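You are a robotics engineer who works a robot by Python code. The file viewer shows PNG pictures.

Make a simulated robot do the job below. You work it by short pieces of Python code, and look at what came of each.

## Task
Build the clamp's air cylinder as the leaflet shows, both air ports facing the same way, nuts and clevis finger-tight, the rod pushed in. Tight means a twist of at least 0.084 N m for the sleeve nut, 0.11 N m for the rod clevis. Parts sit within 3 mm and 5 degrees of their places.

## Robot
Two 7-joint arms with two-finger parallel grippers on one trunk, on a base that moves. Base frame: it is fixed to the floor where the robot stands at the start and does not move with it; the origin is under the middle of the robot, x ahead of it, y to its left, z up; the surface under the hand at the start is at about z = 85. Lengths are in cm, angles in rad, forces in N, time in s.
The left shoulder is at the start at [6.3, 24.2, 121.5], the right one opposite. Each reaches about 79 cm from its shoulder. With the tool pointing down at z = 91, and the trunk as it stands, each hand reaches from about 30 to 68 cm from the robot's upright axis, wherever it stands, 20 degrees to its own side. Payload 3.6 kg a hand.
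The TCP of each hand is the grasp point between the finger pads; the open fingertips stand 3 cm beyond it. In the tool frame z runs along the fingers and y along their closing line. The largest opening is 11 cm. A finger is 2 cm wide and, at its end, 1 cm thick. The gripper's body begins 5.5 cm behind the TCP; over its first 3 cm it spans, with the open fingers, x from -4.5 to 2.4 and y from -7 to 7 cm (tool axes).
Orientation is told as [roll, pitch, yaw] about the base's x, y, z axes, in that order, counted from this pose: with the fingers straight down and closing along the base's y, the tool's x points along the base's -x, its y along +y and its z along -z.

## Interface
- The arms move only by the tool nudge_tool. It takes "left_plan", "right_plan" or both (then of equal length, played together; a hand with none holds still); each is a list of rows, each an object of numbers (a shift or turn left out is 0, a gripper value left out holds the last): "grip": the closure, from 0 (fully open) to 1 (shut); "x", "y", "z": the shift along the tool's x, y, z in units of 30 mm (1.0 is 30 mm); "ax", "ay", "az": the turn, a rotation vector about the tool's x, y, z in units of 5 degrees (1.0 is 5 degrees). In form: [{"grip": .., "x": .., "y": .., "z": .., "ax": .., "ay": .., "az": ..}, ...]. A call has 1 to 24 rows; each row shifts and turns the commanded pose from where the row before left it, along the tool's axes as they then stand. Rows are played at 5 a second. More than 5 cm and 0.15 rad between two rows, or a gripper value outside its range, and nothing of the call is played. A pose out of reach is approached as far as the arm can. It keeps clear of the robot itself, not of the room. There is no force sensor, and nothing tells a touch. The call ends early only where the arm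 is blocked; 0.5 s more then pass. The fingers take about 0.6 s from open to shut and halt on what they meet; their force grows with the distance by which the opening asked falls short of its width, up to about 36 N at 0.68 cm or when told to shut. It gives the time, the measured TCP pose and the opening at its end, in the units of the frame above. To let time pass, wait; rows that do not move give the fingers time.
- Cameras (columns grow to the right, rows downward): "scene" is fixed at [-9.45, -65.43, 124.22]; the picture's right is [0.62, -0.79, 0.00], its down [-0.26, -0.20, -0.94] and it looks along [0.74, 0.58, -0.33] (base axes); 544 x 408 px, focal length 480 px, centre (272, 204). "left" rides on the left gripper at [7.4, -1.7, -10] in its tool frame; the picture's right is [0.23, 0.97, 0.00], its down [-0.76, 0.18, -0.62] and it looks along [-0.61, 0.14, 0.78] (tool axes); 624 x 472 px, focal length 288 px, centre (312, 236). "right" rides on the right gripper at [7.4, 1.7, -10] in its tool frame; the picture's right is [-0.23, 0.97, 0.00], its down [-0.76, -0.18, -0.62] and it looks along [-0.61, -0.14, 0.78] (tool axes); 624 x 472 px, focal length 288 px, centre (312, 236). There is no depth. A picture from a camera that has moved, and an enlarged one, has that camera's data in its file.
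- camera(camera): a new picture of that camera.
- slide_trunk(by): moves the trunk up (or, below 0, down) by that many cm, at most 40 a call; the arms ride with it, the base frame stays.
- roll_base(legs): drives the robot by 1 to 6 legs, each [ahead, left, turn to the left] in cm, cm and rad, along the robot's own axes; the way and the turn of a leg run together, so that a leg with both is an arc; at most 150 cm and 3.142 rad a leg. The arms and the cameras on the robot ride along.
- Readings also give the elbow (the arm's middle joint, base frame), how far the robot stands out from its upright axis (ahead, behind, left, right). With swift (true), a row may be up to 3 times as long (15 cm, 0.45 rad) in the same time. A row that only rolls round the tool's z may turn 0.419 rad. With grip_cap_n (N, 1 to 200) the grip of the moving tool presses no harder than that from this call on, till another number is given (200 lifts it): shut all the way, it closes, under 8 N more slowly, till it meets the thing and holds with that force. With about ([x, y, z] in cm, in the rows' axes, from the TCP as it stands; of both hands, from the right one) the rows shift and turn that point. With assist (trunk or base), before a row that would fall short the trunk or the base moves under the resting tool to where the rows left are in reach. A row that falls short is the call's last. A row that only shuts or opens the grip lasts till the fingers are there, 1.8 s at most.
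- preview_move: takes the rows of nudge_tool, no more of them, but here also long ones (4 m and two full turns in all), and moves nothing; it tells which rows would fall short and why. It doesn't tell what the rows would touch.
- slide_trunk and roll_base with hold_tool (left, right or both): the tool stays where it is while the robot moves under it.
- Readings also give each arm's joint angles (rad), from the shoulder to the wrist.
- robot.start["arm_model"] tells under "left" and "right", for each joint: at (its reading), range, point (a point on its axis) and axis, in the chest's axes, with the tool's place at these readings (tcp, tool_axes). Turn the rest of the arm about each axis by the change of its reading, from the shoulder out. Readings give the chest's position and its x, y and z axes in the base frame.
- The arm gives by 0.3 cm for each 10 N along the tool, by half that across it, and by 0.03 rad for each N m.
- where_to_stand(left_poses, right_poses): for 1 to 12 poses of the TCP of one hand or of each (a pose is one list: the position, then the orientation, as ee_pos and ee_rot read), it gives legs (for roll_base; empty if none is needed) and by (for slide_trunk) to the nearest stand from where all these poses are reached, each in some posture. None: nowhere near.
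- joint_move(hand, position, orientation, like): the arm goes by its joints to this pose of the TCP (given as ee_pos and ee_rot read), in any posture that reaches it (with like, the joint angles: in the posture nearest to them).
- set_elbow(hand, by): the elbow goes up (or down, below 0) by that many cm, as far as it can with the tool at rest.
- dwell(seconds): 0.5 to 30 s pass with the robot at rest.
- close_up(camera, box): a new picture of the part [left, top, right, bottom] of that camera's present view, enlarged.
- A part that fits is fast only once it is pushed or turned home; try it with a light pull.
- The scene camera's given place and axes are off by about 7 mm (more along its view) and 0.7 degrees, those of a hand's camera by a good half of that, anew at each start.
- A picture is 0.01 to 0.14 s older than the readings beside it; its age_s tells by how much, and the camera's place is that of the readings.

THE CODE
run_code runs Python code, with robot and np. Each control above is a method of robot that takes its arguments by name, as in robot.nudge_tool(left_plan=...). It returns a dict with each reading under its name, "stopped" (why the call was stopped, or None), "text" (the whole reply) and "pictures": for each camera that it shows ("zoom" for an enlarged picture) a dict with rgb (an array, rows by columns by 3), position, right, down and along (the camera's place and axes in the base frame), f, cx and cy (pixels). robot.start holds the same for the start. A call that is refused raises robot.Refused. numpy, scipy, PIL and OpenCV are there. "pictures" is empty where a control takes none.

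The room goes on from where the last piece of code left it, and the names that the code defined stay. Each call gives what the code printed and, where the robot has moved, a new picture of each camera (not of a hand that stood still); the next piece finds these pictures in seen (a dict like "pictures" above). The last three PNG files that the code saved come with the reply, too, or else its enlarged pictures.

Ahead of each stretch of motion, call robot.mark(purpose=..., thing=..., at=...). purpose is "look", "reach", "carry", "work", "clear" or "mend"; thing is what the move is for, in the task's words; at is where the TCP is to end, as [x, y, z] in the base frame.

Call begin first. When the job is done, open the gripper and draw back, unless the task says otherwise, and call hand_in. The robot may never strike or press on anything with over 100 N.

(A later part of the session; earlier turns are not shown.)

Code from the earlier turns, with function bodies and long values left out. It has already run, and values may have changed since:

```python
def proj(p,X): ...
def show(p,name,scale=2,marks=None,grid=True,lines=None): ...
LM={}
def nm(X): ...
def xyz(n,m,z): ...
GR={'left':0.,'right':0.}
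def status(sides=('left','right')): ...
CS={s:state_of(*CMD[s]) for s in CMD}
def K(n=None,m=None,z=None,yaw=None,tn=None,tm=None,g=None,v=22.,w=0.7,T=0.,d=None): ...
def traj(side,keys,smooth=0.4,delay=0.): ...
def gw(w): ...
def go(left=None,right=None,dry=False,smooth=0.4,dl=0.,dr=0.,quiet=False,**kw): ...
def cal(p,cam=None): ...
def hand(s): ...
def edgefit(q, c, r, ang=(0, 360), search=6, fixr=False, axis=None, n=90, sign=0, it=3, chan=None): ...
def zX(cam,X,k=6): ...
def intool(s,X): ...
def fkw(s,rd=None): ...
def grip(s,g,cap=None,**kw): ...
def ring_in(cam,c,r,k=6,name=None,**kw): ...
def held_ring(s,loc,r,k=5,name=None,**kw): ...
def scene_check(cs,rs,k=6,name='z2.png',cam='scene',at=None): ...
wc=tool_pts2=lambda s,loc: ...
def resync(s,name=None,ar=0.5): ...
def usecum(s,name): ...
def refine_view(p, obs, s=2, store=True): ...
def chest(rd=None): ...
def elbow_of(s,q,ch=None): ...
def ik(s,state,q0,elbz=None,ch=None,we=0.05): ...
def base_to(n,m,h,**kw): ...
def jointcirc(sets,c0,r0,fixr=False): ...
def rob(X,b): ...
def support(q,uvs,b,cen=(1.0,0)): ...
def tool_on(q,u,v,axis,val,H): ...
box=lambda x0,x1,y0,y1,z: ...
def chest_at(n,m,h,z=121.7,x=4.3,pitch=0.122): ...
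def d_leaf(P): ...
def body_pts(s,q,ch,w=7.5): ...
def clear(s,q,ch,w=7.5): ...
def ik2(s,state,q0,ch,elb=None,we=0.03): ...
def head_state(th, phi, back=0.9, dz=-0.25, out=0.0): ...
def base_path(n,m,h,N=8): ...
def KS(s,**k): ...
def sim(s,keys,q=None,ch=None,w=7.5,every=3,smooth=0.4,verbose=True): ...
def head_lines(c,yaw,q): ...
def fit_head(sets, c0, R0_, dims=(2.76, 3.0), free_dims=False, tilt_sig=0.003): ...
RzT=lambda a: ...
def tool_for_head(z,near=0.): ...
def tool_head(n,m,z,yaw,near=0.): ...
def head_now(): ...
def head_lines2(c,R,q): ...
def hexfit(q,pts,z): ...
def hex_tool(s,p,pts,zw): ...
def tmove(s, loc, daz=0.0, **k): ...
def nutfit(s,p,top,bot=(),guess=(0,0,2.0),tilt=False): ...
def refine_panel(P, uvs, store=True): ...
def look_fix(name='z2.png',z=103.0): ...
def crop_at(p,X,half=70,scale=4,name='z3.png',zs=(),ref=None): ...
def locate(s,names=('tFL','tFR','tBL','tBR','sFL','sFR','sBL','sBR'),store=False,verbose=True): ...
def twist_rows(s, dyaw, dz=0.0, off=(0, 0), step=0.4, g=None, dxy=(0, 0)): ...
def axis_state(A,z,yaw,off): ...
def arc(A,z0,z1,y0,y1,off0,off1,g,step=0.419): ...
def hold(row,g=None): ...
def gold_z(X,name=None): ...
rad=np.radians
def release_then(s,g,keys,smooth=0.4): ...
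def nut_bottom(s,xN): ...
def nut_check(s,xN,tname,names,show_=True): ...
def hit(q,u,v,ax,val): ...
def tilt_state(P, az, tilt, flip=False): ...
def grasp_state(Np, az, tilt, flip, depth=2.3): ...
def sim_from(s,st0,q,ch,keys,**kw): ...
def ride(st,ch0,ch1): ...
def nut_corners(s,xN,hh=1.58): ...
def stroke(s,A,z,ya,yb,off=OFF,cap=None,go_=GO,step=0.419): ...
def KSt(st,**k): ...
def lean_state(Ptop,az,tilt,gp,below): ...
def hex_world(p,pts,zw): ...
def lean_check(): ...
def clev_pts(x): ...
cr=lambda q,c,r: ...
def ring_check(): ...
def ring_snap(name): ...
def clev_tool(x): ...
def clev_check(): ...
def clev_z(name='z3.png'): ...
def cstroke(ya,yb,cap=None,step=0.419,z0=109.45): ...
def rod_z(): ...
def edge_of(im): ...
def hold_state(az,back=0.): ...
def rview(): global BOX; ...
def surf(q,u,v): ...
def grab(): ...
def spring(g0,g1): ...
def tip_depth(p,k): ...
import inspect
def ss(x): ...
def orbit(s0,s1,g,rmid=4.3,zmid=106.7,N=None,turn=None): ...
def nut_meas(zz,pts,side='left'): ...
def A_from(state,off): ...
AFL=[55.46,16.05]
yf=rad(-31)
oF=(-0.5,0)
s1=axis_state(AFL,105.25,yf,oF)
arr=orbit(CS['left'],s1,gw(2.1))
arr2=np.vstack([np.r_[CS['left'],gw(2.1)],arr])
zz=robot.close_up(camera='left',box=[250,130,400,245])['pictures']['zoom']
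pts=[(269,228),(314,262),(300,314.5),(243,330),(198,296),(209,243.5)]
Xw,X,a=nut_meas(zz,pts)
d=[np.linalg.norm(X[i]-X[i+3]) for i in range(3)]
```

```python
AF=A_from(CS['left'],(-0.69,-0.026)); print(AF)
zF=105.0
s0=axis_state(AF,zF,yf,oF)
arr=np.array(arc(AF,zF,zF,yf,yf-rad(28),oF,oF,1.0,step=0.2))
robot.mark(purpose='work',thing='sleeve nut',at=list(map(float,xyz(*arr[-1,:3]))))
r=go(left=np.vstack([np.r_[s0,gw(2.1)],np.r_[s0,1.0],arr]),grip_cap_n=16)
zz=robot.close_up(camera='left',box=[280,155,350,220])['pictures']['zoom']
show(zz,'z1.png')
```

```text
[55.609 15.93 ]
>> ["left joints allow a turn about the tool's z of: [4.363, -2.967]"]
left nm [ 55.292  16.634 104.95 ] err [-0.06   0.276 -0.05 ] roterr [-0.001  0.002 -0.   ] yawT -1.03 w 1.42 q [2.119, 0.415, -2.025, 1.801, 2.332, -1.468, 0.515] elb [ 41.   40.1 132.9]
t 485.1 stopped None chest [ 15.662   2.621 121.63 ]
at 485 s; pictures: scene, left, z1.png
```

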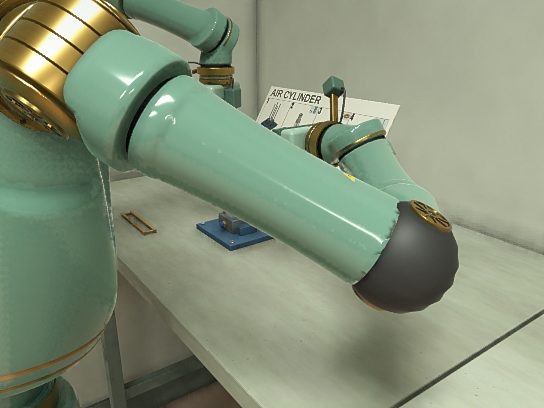

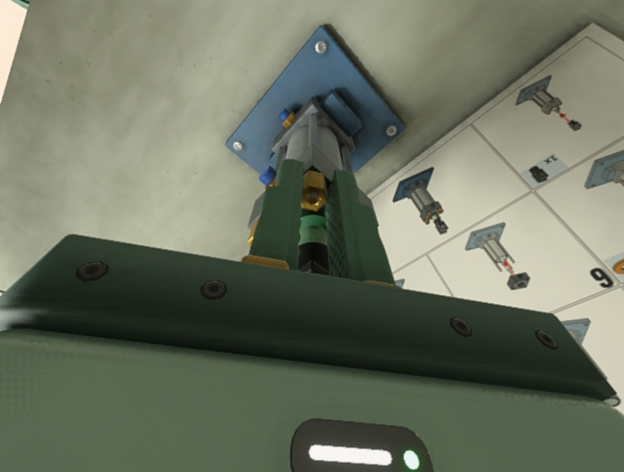

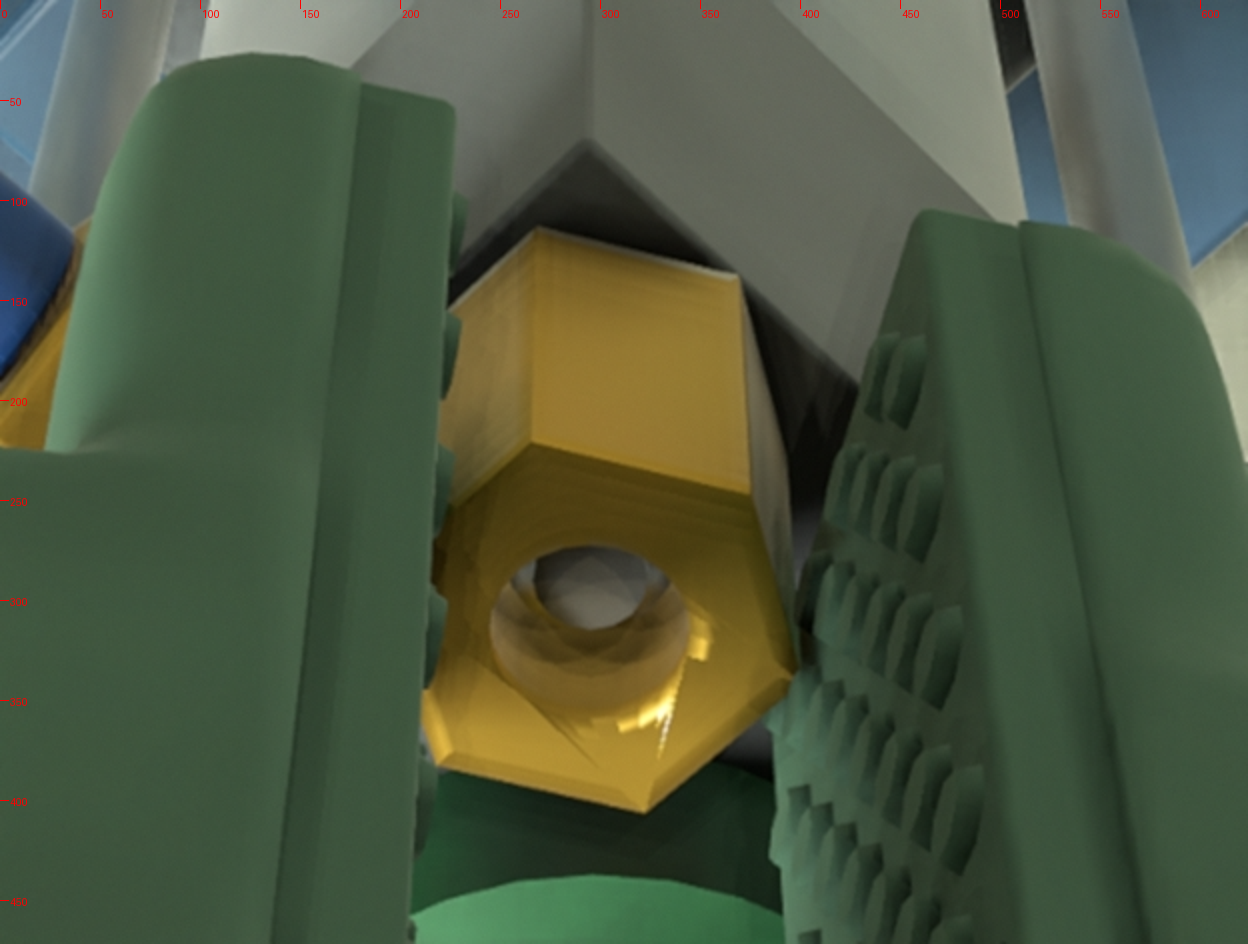

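```python
pts=[(266,220.5),(375,247),(399,337),(323,406.5),(220,382)]
Xw,X,a=nut_meas(zz,pts)
```

```text
corners [[54.86, 16.63], [55.51, 16.98], [56.11, 16.61], [56.14, 15.86], [55.49, 15.51]] centre [55.624 16.318] angle 29.5 [np.float64(28.9), np.float64(28.7), np.float64(32.0), np.float64(28.4)]
at 485 s; pictures: none, as the robot has not moved
```

```python
AFR=[55.56,11.86]; yr=rad(32.7); oF=(-0.5,0)
s1=axis_state(AFR,105.1,yr,oF)
arr=orbit(CS['left'],s1,gw(2.1))
arr2=np.vstack([np.r_[CS['left'],gw(2.1)],arr])
print(arr2.round(2))
r=go(left=arr2,dry=True)
```

```text
[[ 55.35  16.36 105.     0.     0.    -1.03   0.81]
 [ 54.92  16.71 105.85   0.     0.    -1.01   0.81]
 [ 54.31  16.86 106.7    0.     0.    -0.93   0.81]
 [ 53.98  16.42 106.7    0.     0.    -0.81   0.81]
 [ 53.7   15.94 106.7    0.     0.    -0.68   0.81]
 [ 53.49  15.43 106.7    0.     0.    -0.55   0.81]
 [ 53.34  14.9  106.7    0.     0.    -0.42   0.81]
 [ 53.27  14.35 106.7    0.     0.    -0.29   0.81]
 [ 53.26  13.8  106.7    0.     0.    -0.17   0.81]
 [ 53.33  13.26 106.7    0.     0.    -0.04   0.81]
 [ 53.46  12.72 106.7    0.     0.     0.09   0.81]
 [ 53.66  12.21 106.7    0.     0.     0.22   0.81]
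 [ 53.93  11.73 106.7    0.     0.     0.35   0.81]
 [ 54.32  11.34 106.53   0.     0.     0.47   0.81]
 [ 54.88  11.43 105.66   0.     0.     0.55   0.81]
 [ 55.14  11.59 105.1    0.     0.     0.57   0.81]]
rows 16 every row is in reach
at 485 s; pictures: scene
```

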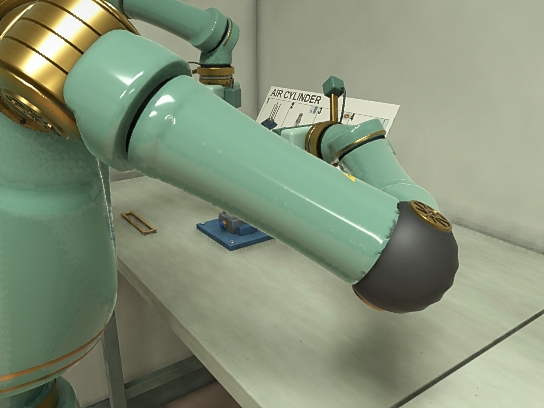

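```python
robot.mark(purpose='reach',thing='sleeve nut',at=list(map(float,xyz(*s1[:3]))))
r=go(left=arr2)
zz=robot.close_up(camera='left',box=[250,130,400,245])['pictures']['zoom']
show(zz,'z1.png')
```

```text
>> ["left joints allow a turn about the tool's z of: [5.934, -1.396]"]
left nm [ 55.072  11.832 105.2  ] err [-0.068  0.242  0.1  ] roterr [ 0.001 -0.001  0.002] yawT 0.573 w 2.14 q [2.248, 0.216, -2.162, 1.751, 2.443, -1.278, 2.049] elb [ 41.3  34.2 136.2]
t 489.2 stopped None chest [ 15.736   2.549 121.54 ]
at 489 s; pictures: scene, left, z1.png
```

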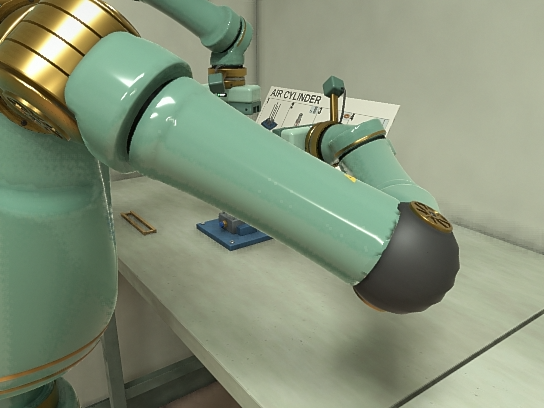

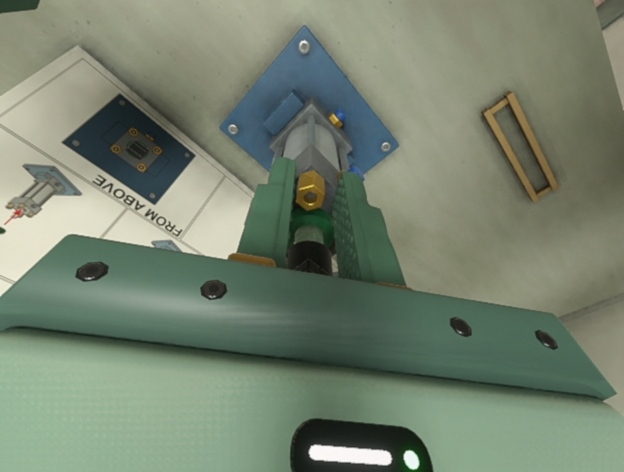

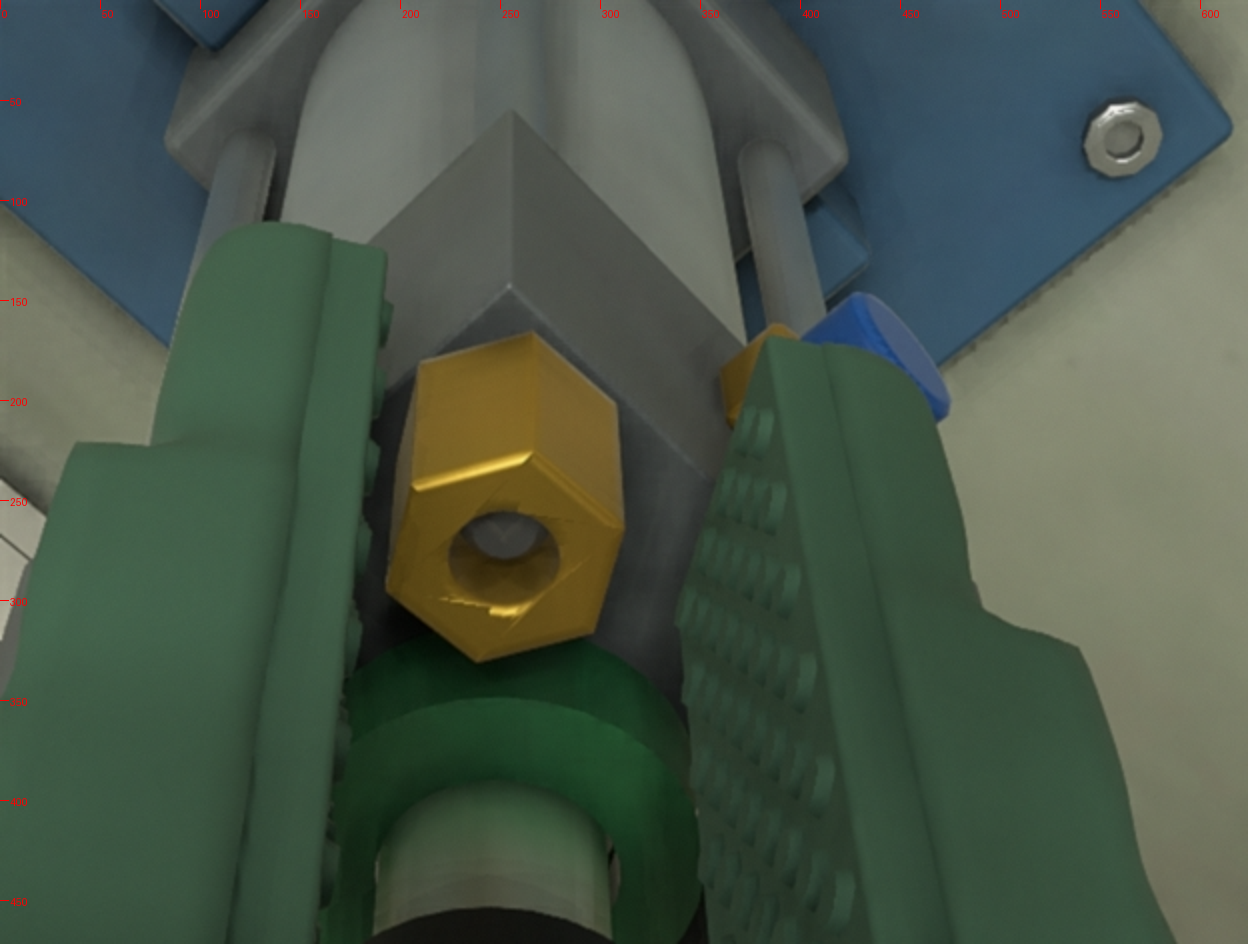

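```python
pts=[(266.5,226),(312,264),(297,316.5),(239,330.5),(193,294),(206,243)]
Xw,X,a=nut_meas(zz,pts)
it=intool('left',Xw.mean(0)); print(it)
assert abs(it[0]+0.5)<0.25 and abs(it[1])<0.2
AR=A_from(CS['left'],(it[0],it[1])); print(AR)
zR=105.1
s0=axis_state(AR,zR,yr,oF)
arr=np.array(arc(AR,zR,zR,yr,yr-rad(28),oF,oF,1.0,step=0.2))
robot.mark(purpose='work',thing='sleeve nut',at=list(map(float,xyz(*arr[-1,:3]))))
r=go(left=np.vstack([np.r_[s0,gw(2.1)],np.r_[s0,1.0],arr]),grip_cap_n=16)
zz=robot.close_up(camera='left',box=[280,155,350,220])['pictures']['zoom']
show(zz,'z1.png')
```

```text
corners [[54.87, 11.62], [54.83, 12.36], [55.46, 12.78], [56.12, 12.43], [56.15, 11.67], [55.53, 11.29]] centre [55.493 12.028] angle 32.7 [np.float64(33.0), np.float64(33.5), np.float64(32.1), np.float64(32.3), np.float64(31.8), np.float64(33.5)]
[-0.508 -0.107  2.309]
[55.625 11.774]
>> ["left joints allow a turn about the tool's z of: [5.585, -1.92]"]
left nm [ 55.167  12.038 105.28 ] err [0.041 0.305 0.18 ] roterr [ 0.004 -0.004  0.008] yawT 0.09 w 1.39 q [2.168, 0.265, -2.058, 1.752, 2.382, -1.395, 1.656] elb [ 41.9  35.6 134.3]
t 491.1 stopped None chest [ 15.712   2.594 121.54 ]
at 491 s; pictures: scene, left, z1.png
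```

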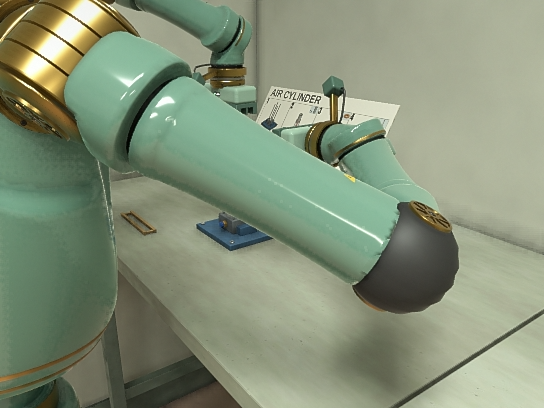

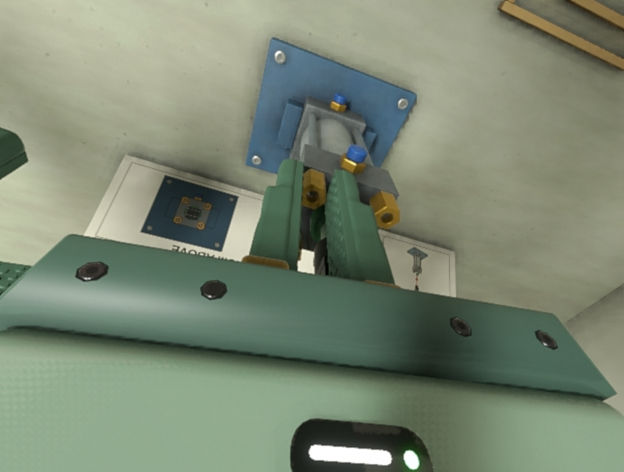

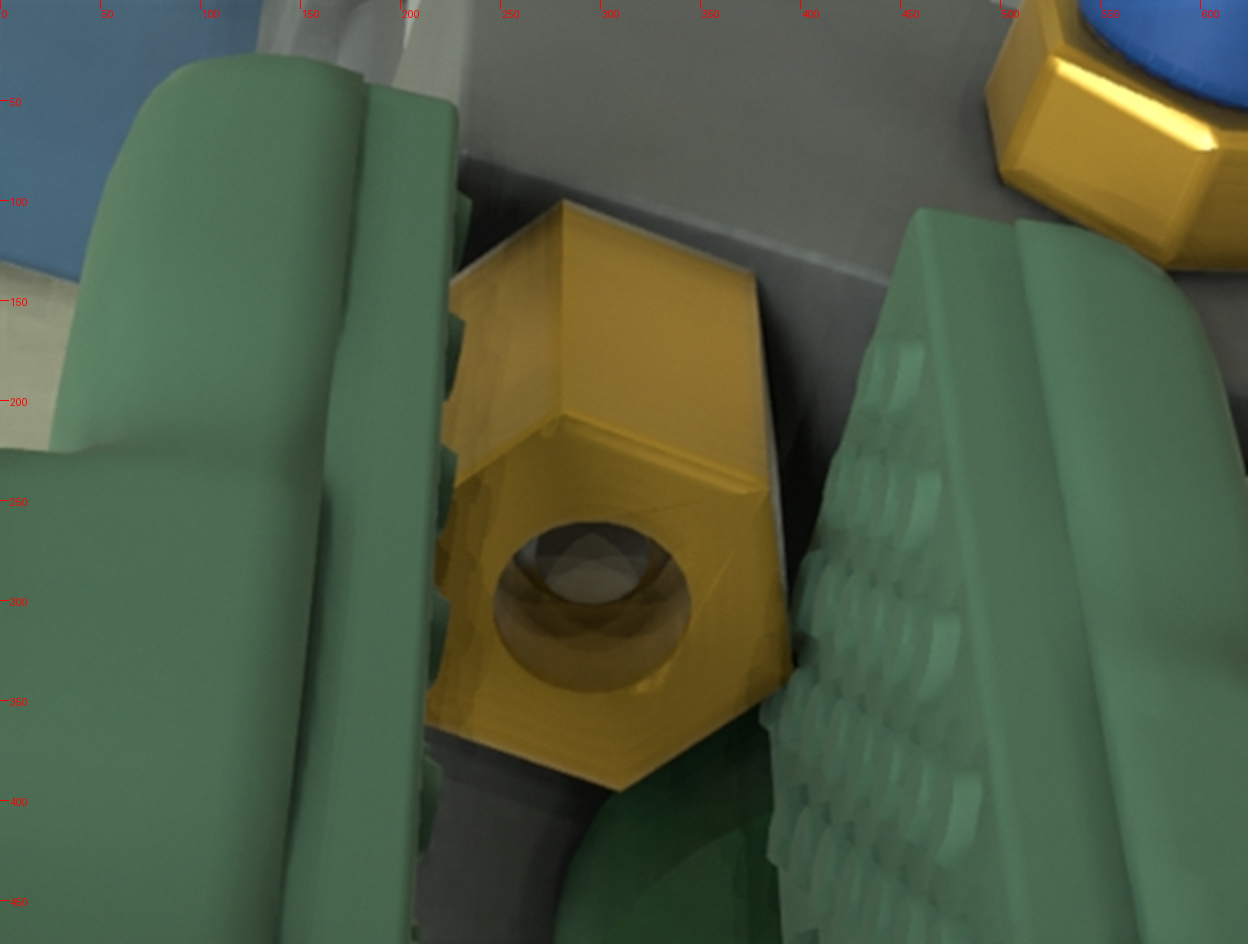

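```python
pts=[(283,206),(385,243),(396,339),(311,395.5),(214,362)]
Xw,X,a=nut_meas(zz,pts)
print(np.degrees(0.09))
```

```text
corners [[54.85, 11.78], [54.89, 12.51], [55.57, 12.84], [56.19, 12.43], [56.14, 11.7]] centre [55.53  12.253] angle 26.1 [np.float64(26.2), np.float64(25.7), np.float64(26.8), np.float64(25.9)]
5.156620156177409
at 491 s; pictures: none, as the robot has not moved
```

```python
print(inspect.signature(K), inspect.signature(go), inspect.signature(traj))
print(CS['left'],CS['right'],GR)
N=14
u=ss(np.arange(1,N+1)/N)
L0=CS['left'].copy(); R0=CS['right'].copy()
P=np.array([L0[:3],[51.5,11.0,108.0],[47.0,12.0,114.0],[49.0,24.0,117.0]])
def bez(t): return (1-t)**3*P[0]+3*(1-t)**2*t*P[1]+3*(1-t)*t*t*P[2]+t**3*P[3]
La=[np.r_[L0,gw(2.2)]]
Ra=[np.r_[R0,GR['right']]]
for t in u:
    g=gw(2.2+max(0,(t-0.25))/0.75*6.0)
    La.append(np.r_[bez(t),0,0,L0[5]+(rad(-35)-L0[5])*ss((t-0.2)/0.8),g])
    Rr=R0.copy(); Rr[1]-=7*t; Rr[0]-=2*t
    Ra.append(np.r_[Rr,GR['right']])
La=np.array(La); Ra=np.array(Ra)
print(La.round(2)); print(Ra[[0,-1]].round(2))
r=go(left=La,right=Ra,dry=True)
```

```text
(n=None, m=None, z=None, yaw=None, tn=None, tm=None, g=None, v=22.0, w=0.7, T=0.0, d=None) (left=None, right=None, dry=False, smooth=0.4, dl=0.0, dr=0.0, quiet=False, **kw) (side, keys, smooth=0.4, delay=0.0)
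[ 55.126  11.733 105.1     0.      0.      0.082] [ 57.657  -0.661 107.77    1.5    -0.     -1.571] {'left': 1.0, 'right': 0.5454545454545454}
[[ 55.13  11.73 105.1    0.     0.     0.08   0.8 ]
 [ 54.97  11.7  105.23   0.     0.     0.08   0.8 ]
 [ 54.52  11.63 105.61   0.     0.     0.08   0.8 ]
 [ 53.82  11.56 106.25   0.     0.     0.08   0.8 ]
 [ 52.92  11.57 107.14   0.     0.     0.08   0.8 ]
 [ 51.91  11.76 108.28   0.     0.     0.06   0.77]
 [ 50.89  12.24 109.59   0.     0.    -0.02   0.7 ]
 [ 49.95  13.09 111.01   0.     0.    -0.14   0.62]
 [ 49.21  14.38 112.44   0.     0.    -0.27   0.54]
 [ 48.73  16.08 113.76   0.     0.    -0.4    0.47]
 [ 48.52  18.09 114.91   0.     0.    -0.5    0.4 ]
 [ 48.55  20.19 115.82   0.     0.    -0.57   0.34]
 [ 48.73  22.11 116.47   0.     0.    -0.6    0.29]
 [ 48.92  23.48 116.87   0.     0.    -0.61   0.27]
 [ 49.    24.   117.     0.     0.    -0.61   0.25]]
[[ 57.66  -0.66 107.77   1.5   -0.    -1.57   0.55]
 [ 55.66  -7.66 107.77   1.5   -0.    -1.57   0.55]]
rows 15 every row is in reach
at 491 s; pictures: scene
```

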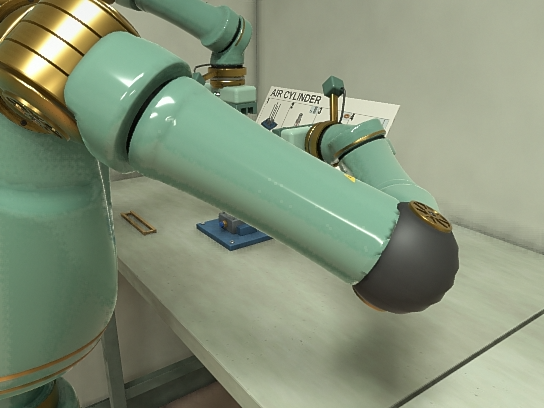

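```python
La[:5,6]=gw(2.05)
robot.mark(purpose='clear',thing='air cylinder',at=list(map(float,xyz(*La[-1,:3]))))
r=go(left=La,right=Ra)
print(status())
pl=robot.camera(camera='left')['pictures']['left']; pr=robot.camera(camera='right')['pictures']['right']
show(pl,'z1.png'); show(pr,'z2.png')
```

```text
>> ["left joints allow a turn about the tool's z of: [4.538, -2.443]", "right joints allow a turn about the tool's z of: [5.76, -1.571]"]
left nm [ 49.116  24.146 116.99 ] err [ 0.116  0.146 -0.01 ] roterr [-0.001  0.001  0.008] yawT -0.603 w 8.12 q [2.36, 0.738, -1.88, 2.0, 2.656, -1.843, 1.035] elb [ 32.7  47.9 136. ]
right nm [ 55.653  -7.566 107.79 ] err [-0.004  0.094  0.02 ] roterr [-0.001  0.    -0.001] yawT -1.572 w 4.98 q [0.7, 1.072, -0.757, 1.993, -0.831, 0.862, -1.618] elb [ 34.4 -46.4 108.7]
t 494.7 stopped None chest [ 15.717   2.544 121.54 ]
left nm [ 49.116  24.146 116.99 ] err [ 0.116  0.146 -0.01 ] roterr [-0.001  0.001  0.008] yawT -0.603 w 8.12 q [2.36, 0.738, -1.88, 2.0, 2.656, -1.843, 1.035] elb [ 32.7  47.9 136. ]
right nm [ 55.653  -7.566 107.79 ] err [-0.004  0.094  0.02 ] roterr [-0.001  0.    -0.001] yawT -1.572 w 4.98 q [0.7, 1.072, -0.757, 1.993, -0.831, 0.862, -1.618] elb [ 34.4 -46.4 108.7]
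t 494.7 stopped None chest [ 15.717   2.544 121.54 ]
None
at 495 s; pictures: scene, right, left, z1.png, z2.png
```

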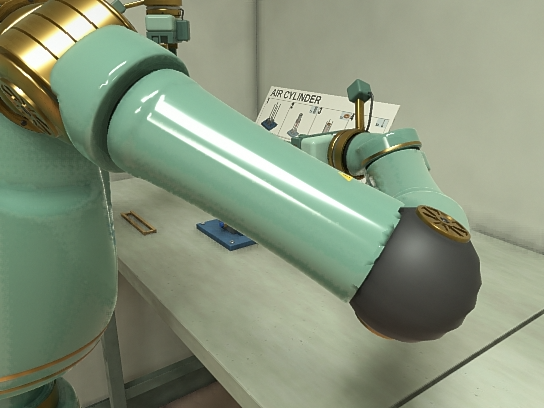

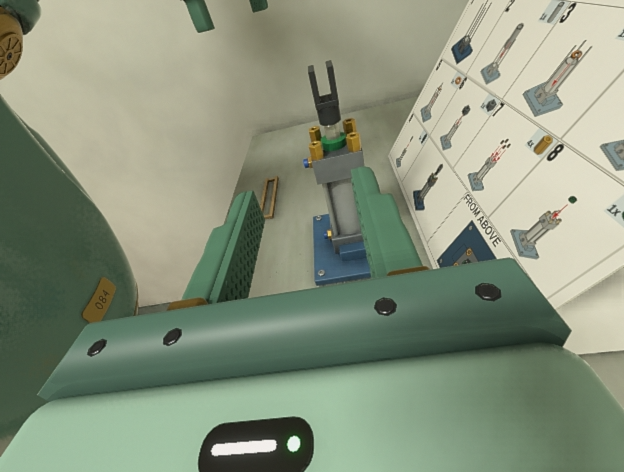

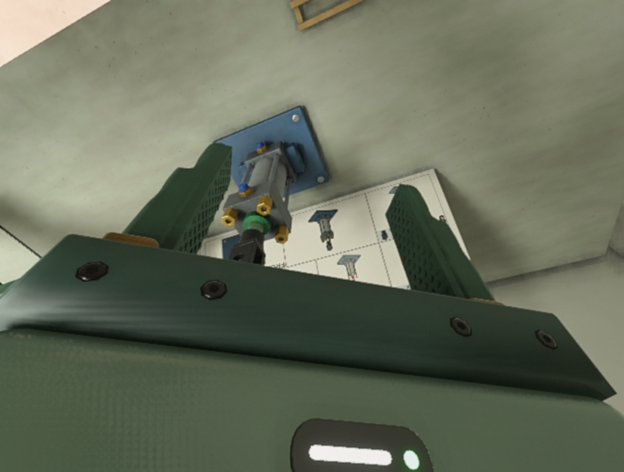

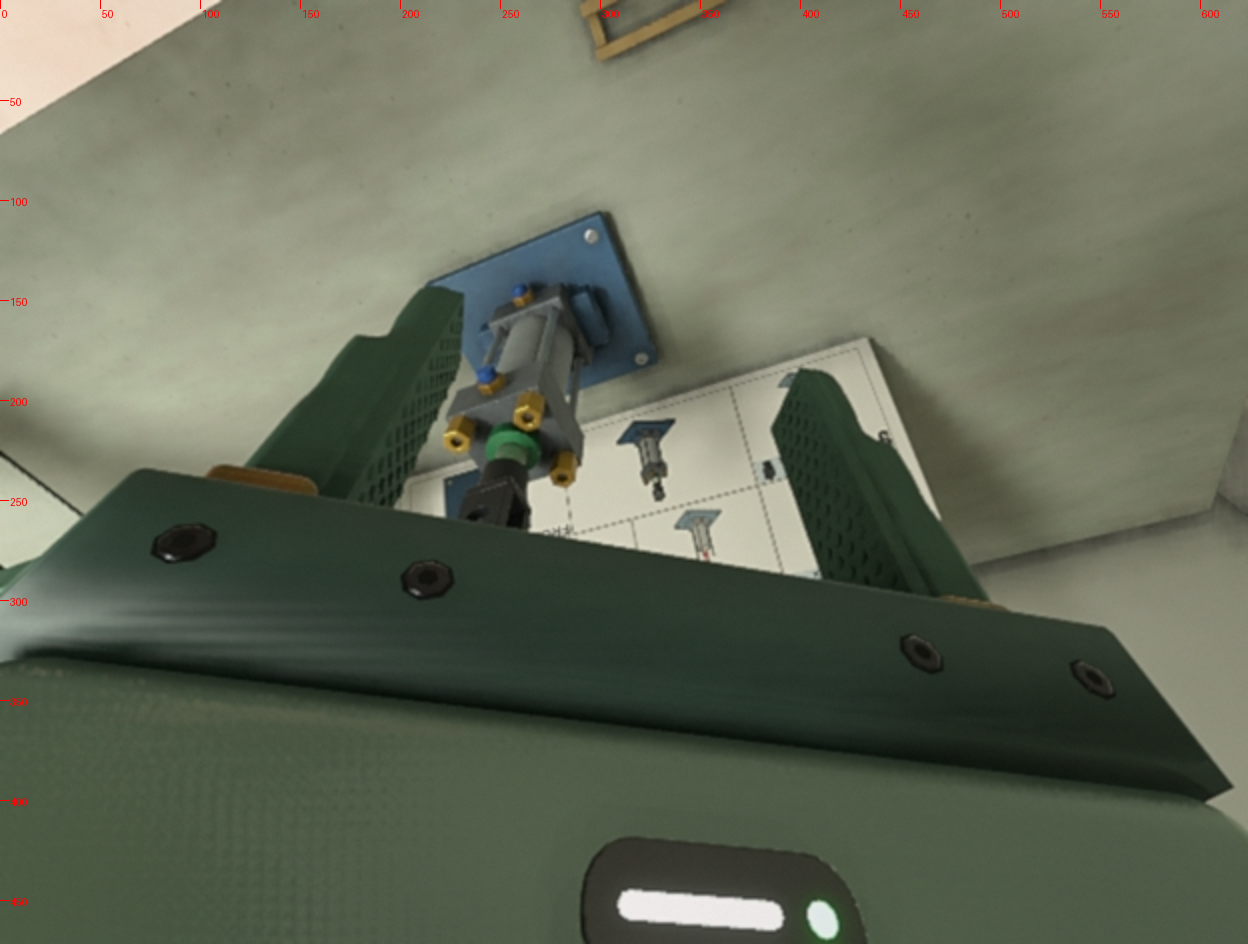

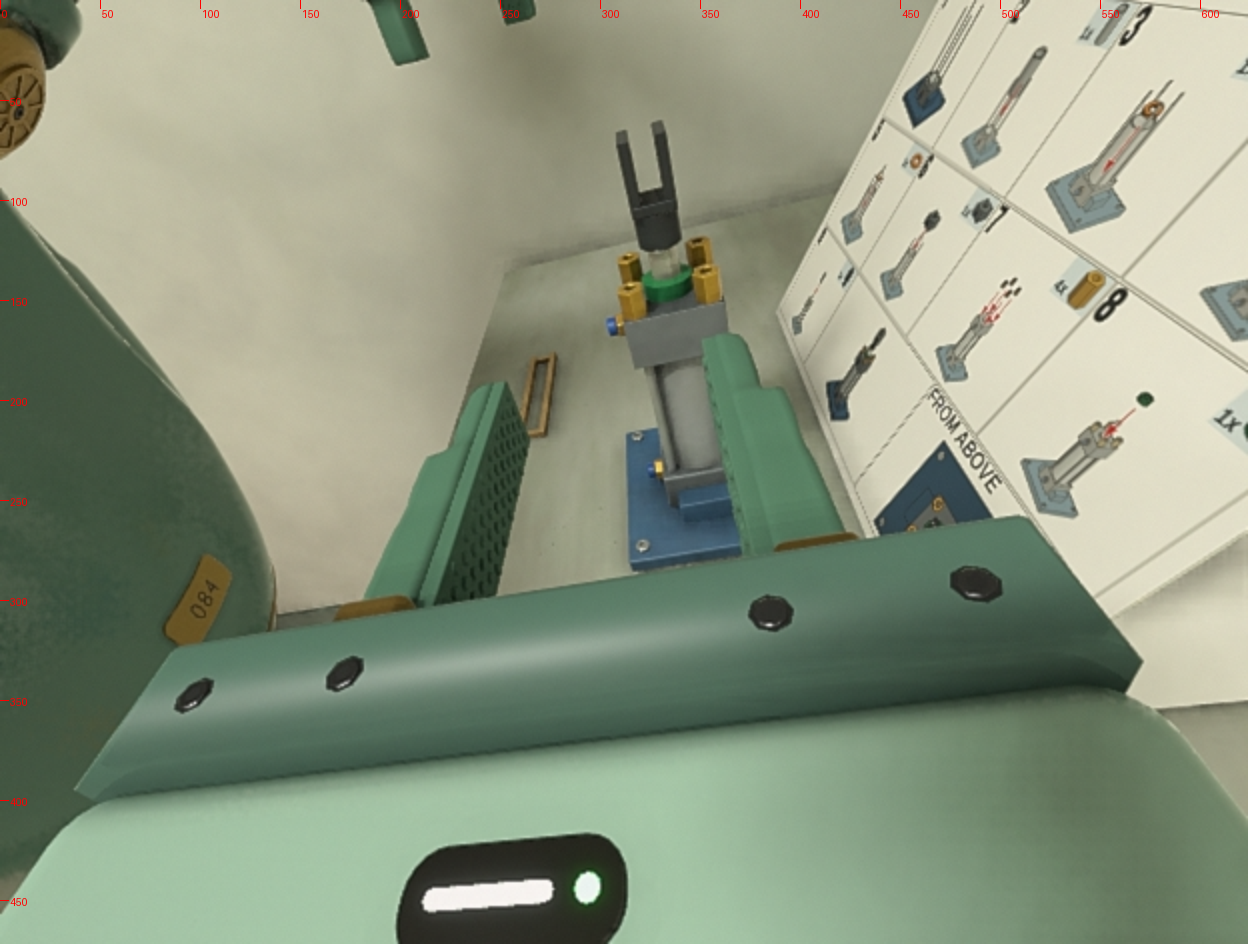

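```python
z1=robot.close_up(camera='right',box=[255,50,405,190])['pictures']['zoom']
z2=robot.close_up(camera='left',box=[295,200,365,258])['pictures']['zoom']
z3=robot.close_up(camera='left',box=[195,135,335,270])['pictures']['zoom']
q=cal(z1,'right')
import numpy as np
for nme,P_ in (('clevis bottom front',(57.557,14.035-1.0,104.03)),('clevis top',(57.557,14.035-1.2,109.45)),('ring top',(57.557,14.035-1.3,102.17))):
    print(nme,np.round(proj(q,xyz(*P_)),1))
show(z1,'z1.png'); show(z2,'z2.png'); show(z3,'z3.png')
```

```text
clevis bottom front [316.3 250.6]
clevis top [280.6  61.5]
ring top [327.4 310.1]
at 495 s; pictures: z1.png, z2.png, z3.png
```

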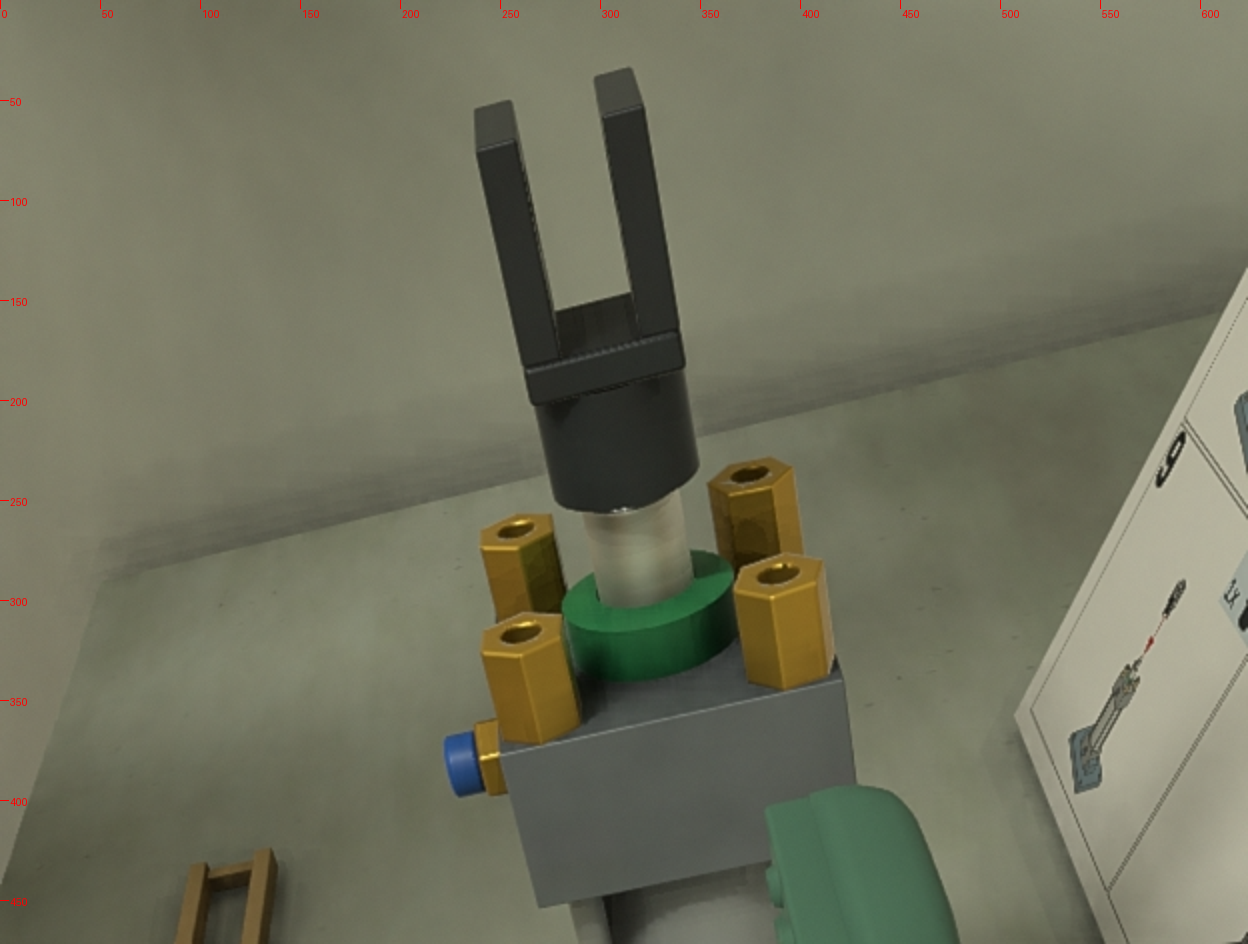

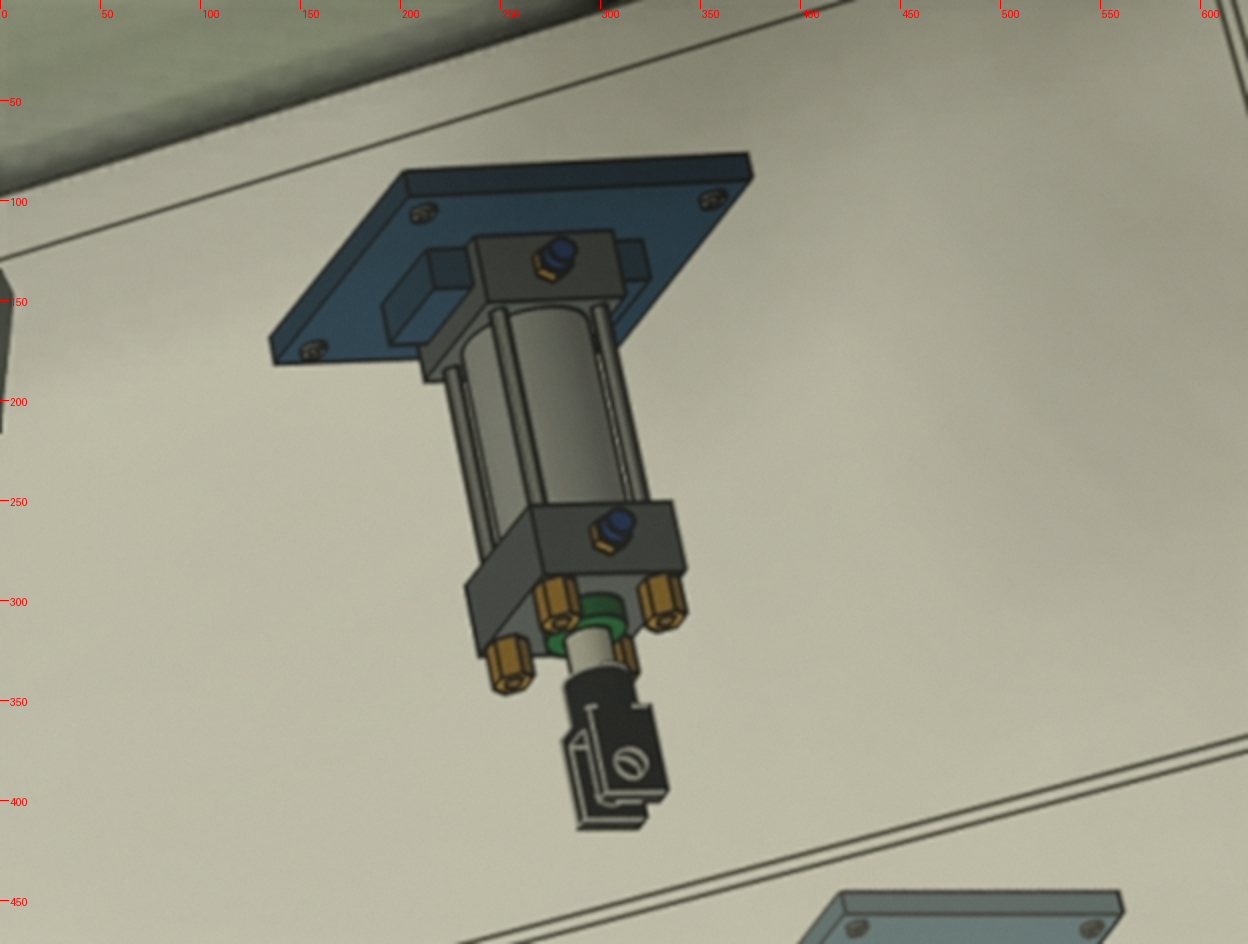

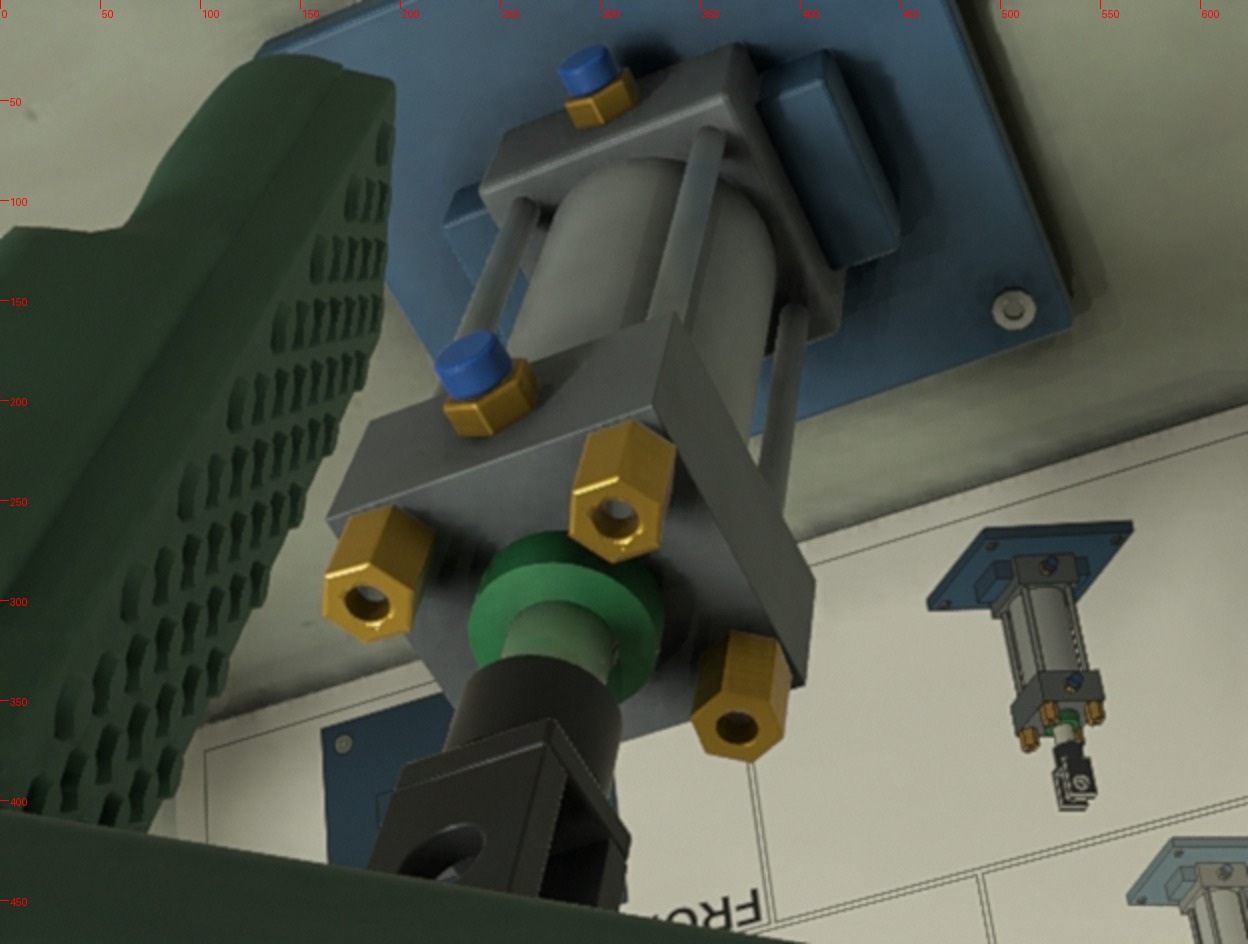

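```python
z1=robot.close_up(camera='right',box=[305,105,357,144])['pictures']['zoom']
show(z1,'z1.png')
q=cal(z1,'right'); print(nm(q['position']))
z2=robot.close_up(camera='right',box=[280,85,384,164])['pictures']['zoom']
show(z2,'z2.png')
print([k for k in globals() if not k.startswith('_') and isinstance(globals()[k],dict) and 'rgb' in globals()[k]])
```

```text
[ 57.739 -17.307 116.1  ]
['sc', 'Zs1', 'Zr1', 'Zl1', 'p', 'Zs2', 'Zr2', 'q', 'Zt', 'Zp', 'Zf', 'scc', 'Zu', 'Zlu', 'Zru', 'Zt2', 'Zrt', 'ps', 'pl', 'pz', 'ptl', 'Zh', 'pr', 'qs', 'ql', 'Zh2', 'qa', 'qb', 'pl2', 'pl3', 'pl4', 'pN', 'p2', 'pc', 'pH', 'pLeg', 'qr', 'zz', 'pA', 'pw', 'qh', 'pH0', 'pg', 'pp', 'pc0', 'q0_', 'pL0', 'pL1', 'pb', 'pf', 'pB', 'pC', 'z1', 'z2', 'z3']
at 495 s; pictures: z1.png, z2.png
```

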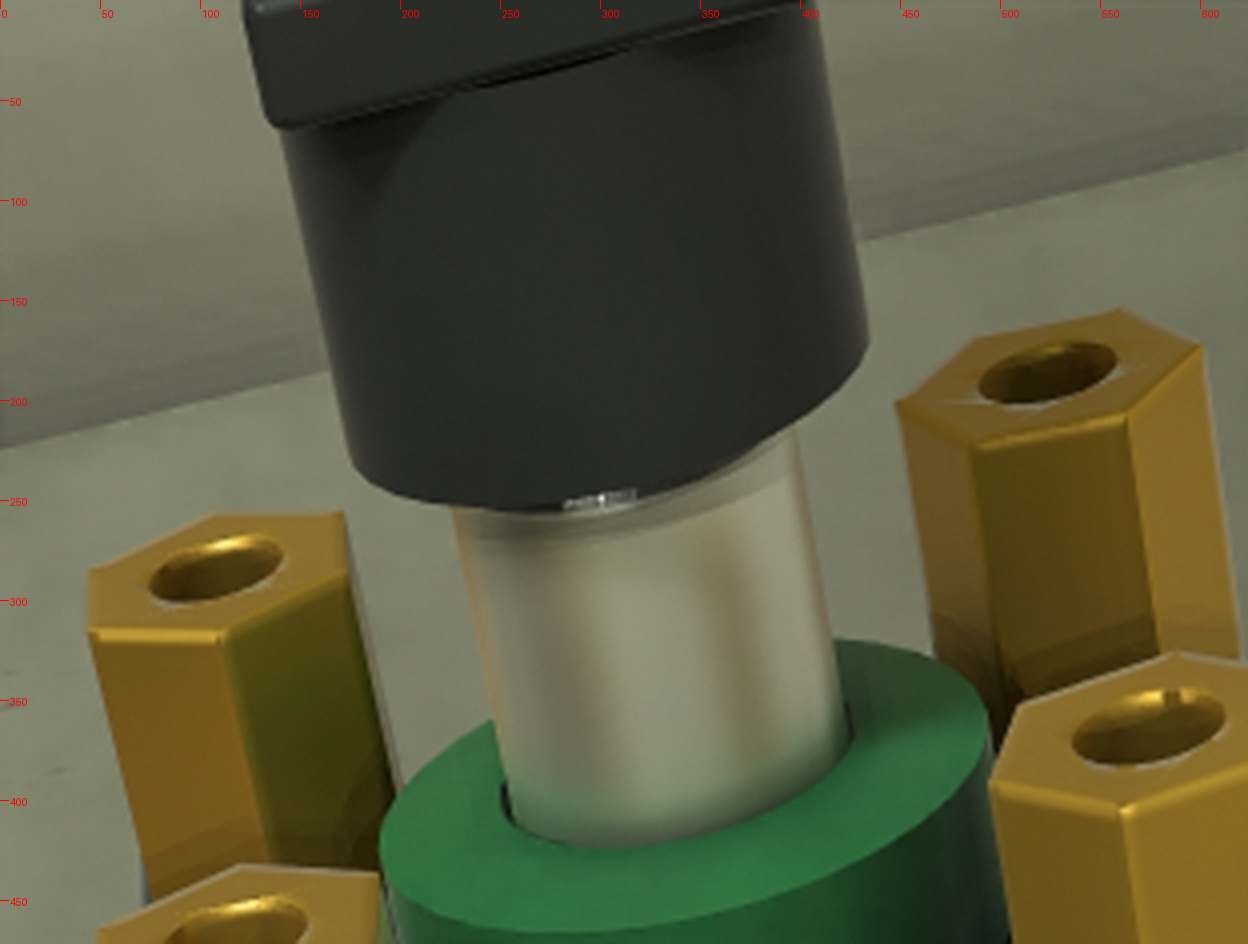

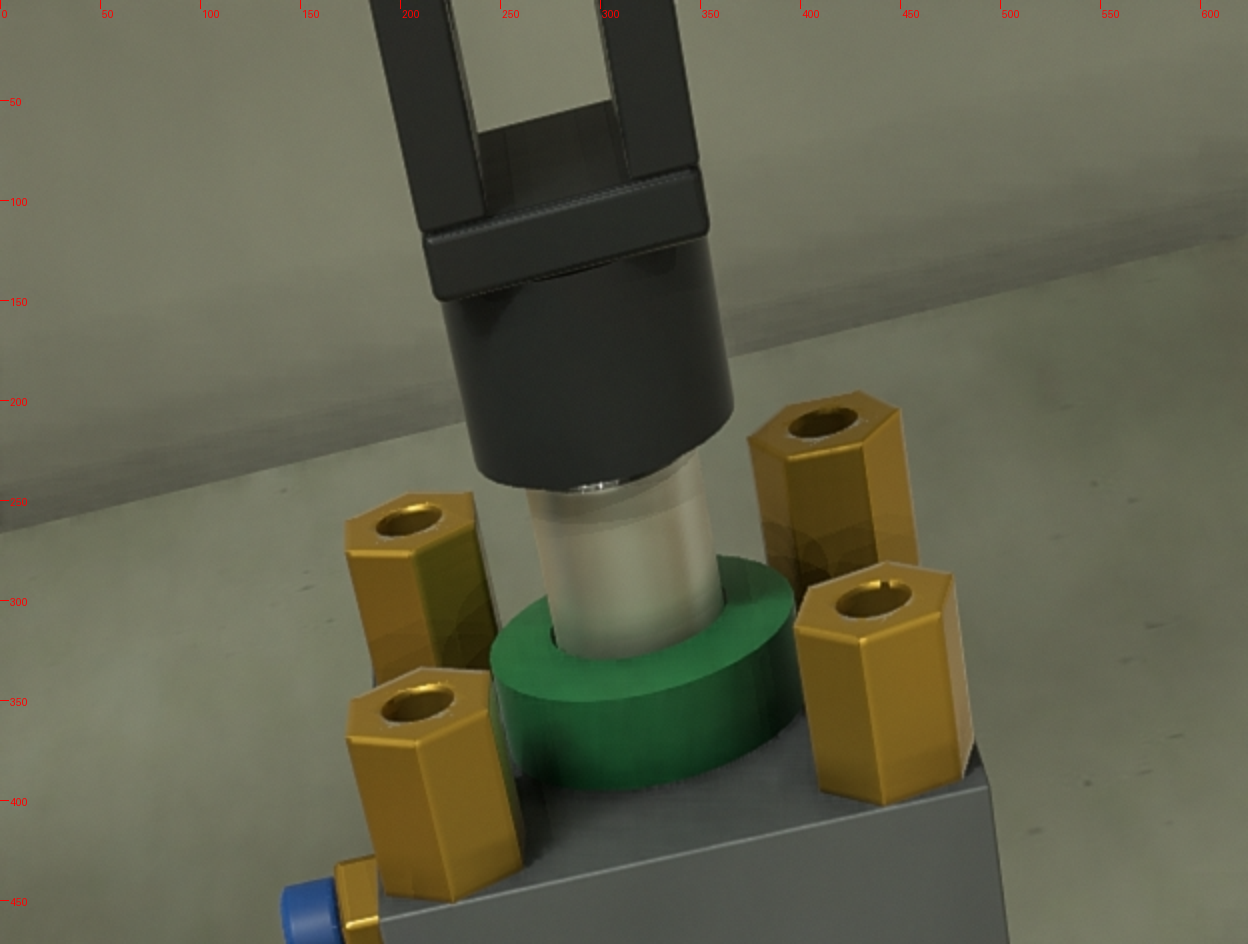

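```python
for k,v in LM.items():
    try: print(k,np.round(nm(v),3), np.round(v,3))
    except Exception as e: print(k,v)
zL=robot.close_up(camera='left',box=[302,203,350,254])['pictures']['zoom']
show(zL,'z1.png')
z9=robot.close_up(camera='left',box=[325,250,375,288])['pictures']['zoom']
show(z9,'z2.png')
z8=robot.close_up(camera='right',box=[530,188,590,233])['pictures']['zoom']
show(z8,'z3.png')
```

```text
tFR [ 55.5   12.02 102.42] [ 56.624  -4.292 102.42 ]
G [ 44.025 -15.312  86.026] [ 37.837 -27.222  86.026]
N1 [43.143 17.204 86.641] [46.257  4.198 86.641]
W1 [46.084 -2.262 85.458] [ 43.53  -15.299  85.458]
W2 [ 60.592 -14.534  85.458] [ 53.939 -31.196  85.458]
clH [56.957 59.158 89.276] [71.452 40.477 89.276]
lfL [67.846 35.707 86.216] [75.208 14.896 86.216]
lfM [67.629 25.692 86.218] [72.146  5.357 86.218]
lfR [66.935 -4.467 86.217] [ 62.888 -23.353  86.217]
sBL [62.492 19.929 86.518] [65.58   1.297 86.518]
sBR [62.428  8.139 86.516] [62.159 -9.986 86.516]
sFL [52.706 19.981 86.516] [56.215  4.136 86.516]
sFR [52.642  8.191 86.513] [52.794 -7.148 86.513]
spig [57.556 14.055 89.647] [59.175 -2.927 89.647]
tBL [ 59.613  16.091 102.419] [ 61.727  -1.562 102.419]
tBR [ 59.591  12.    102.422] [ 60.54   -5.477 102.422]
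tFL [ 55.518  16.116 102.419] [ 57.809  -0.371 102.419]
wB [44.004 24.159 85.771] [49.063 10.619 85.771]
wB2 [44.067 38.119 85.769] [53.101 23.983 85.769]
wF [41.269 24.175 85.769] [46.446 11.414 85.769]
wF2 [41.333 38.092 85.769] [50.473 24.736 85.769]
NA [91.834 -2.419 86.641] [ 87.338 -28.485  86.641]
NB [ 89.573 -13.05   86.642] [ 82.142 -38.031  86.642]
NC [49.467 58.689 86.642] [64.139 42.162 86.642]
ptop [ 46.096  50.7   100.482] [ 58.631  35.464 100.482]
tube [ 69.944 -29.859  93.994] [ 58.537 -48.551  93.994]
tube2 [ 64.719 -30.049  93.995] [ 53.475 -47.244  93.995]
nFL [ 55.518  16.116 102.84 ] [ 57.809  -0.371 102.84 ]
nBR [ 59.591  12.    102.84 ] [ 60.54   -5.477 102.84 ]
nBL [ 59.613  16.091 102.84 ] [ 61.727  -1.562 102.84 ]
nFR [ 55.5   12.02 102.84] [ 56.624  -4.292 102.84 ]
at 495 s; pictures: z1.png, z2.png, z3.png
```

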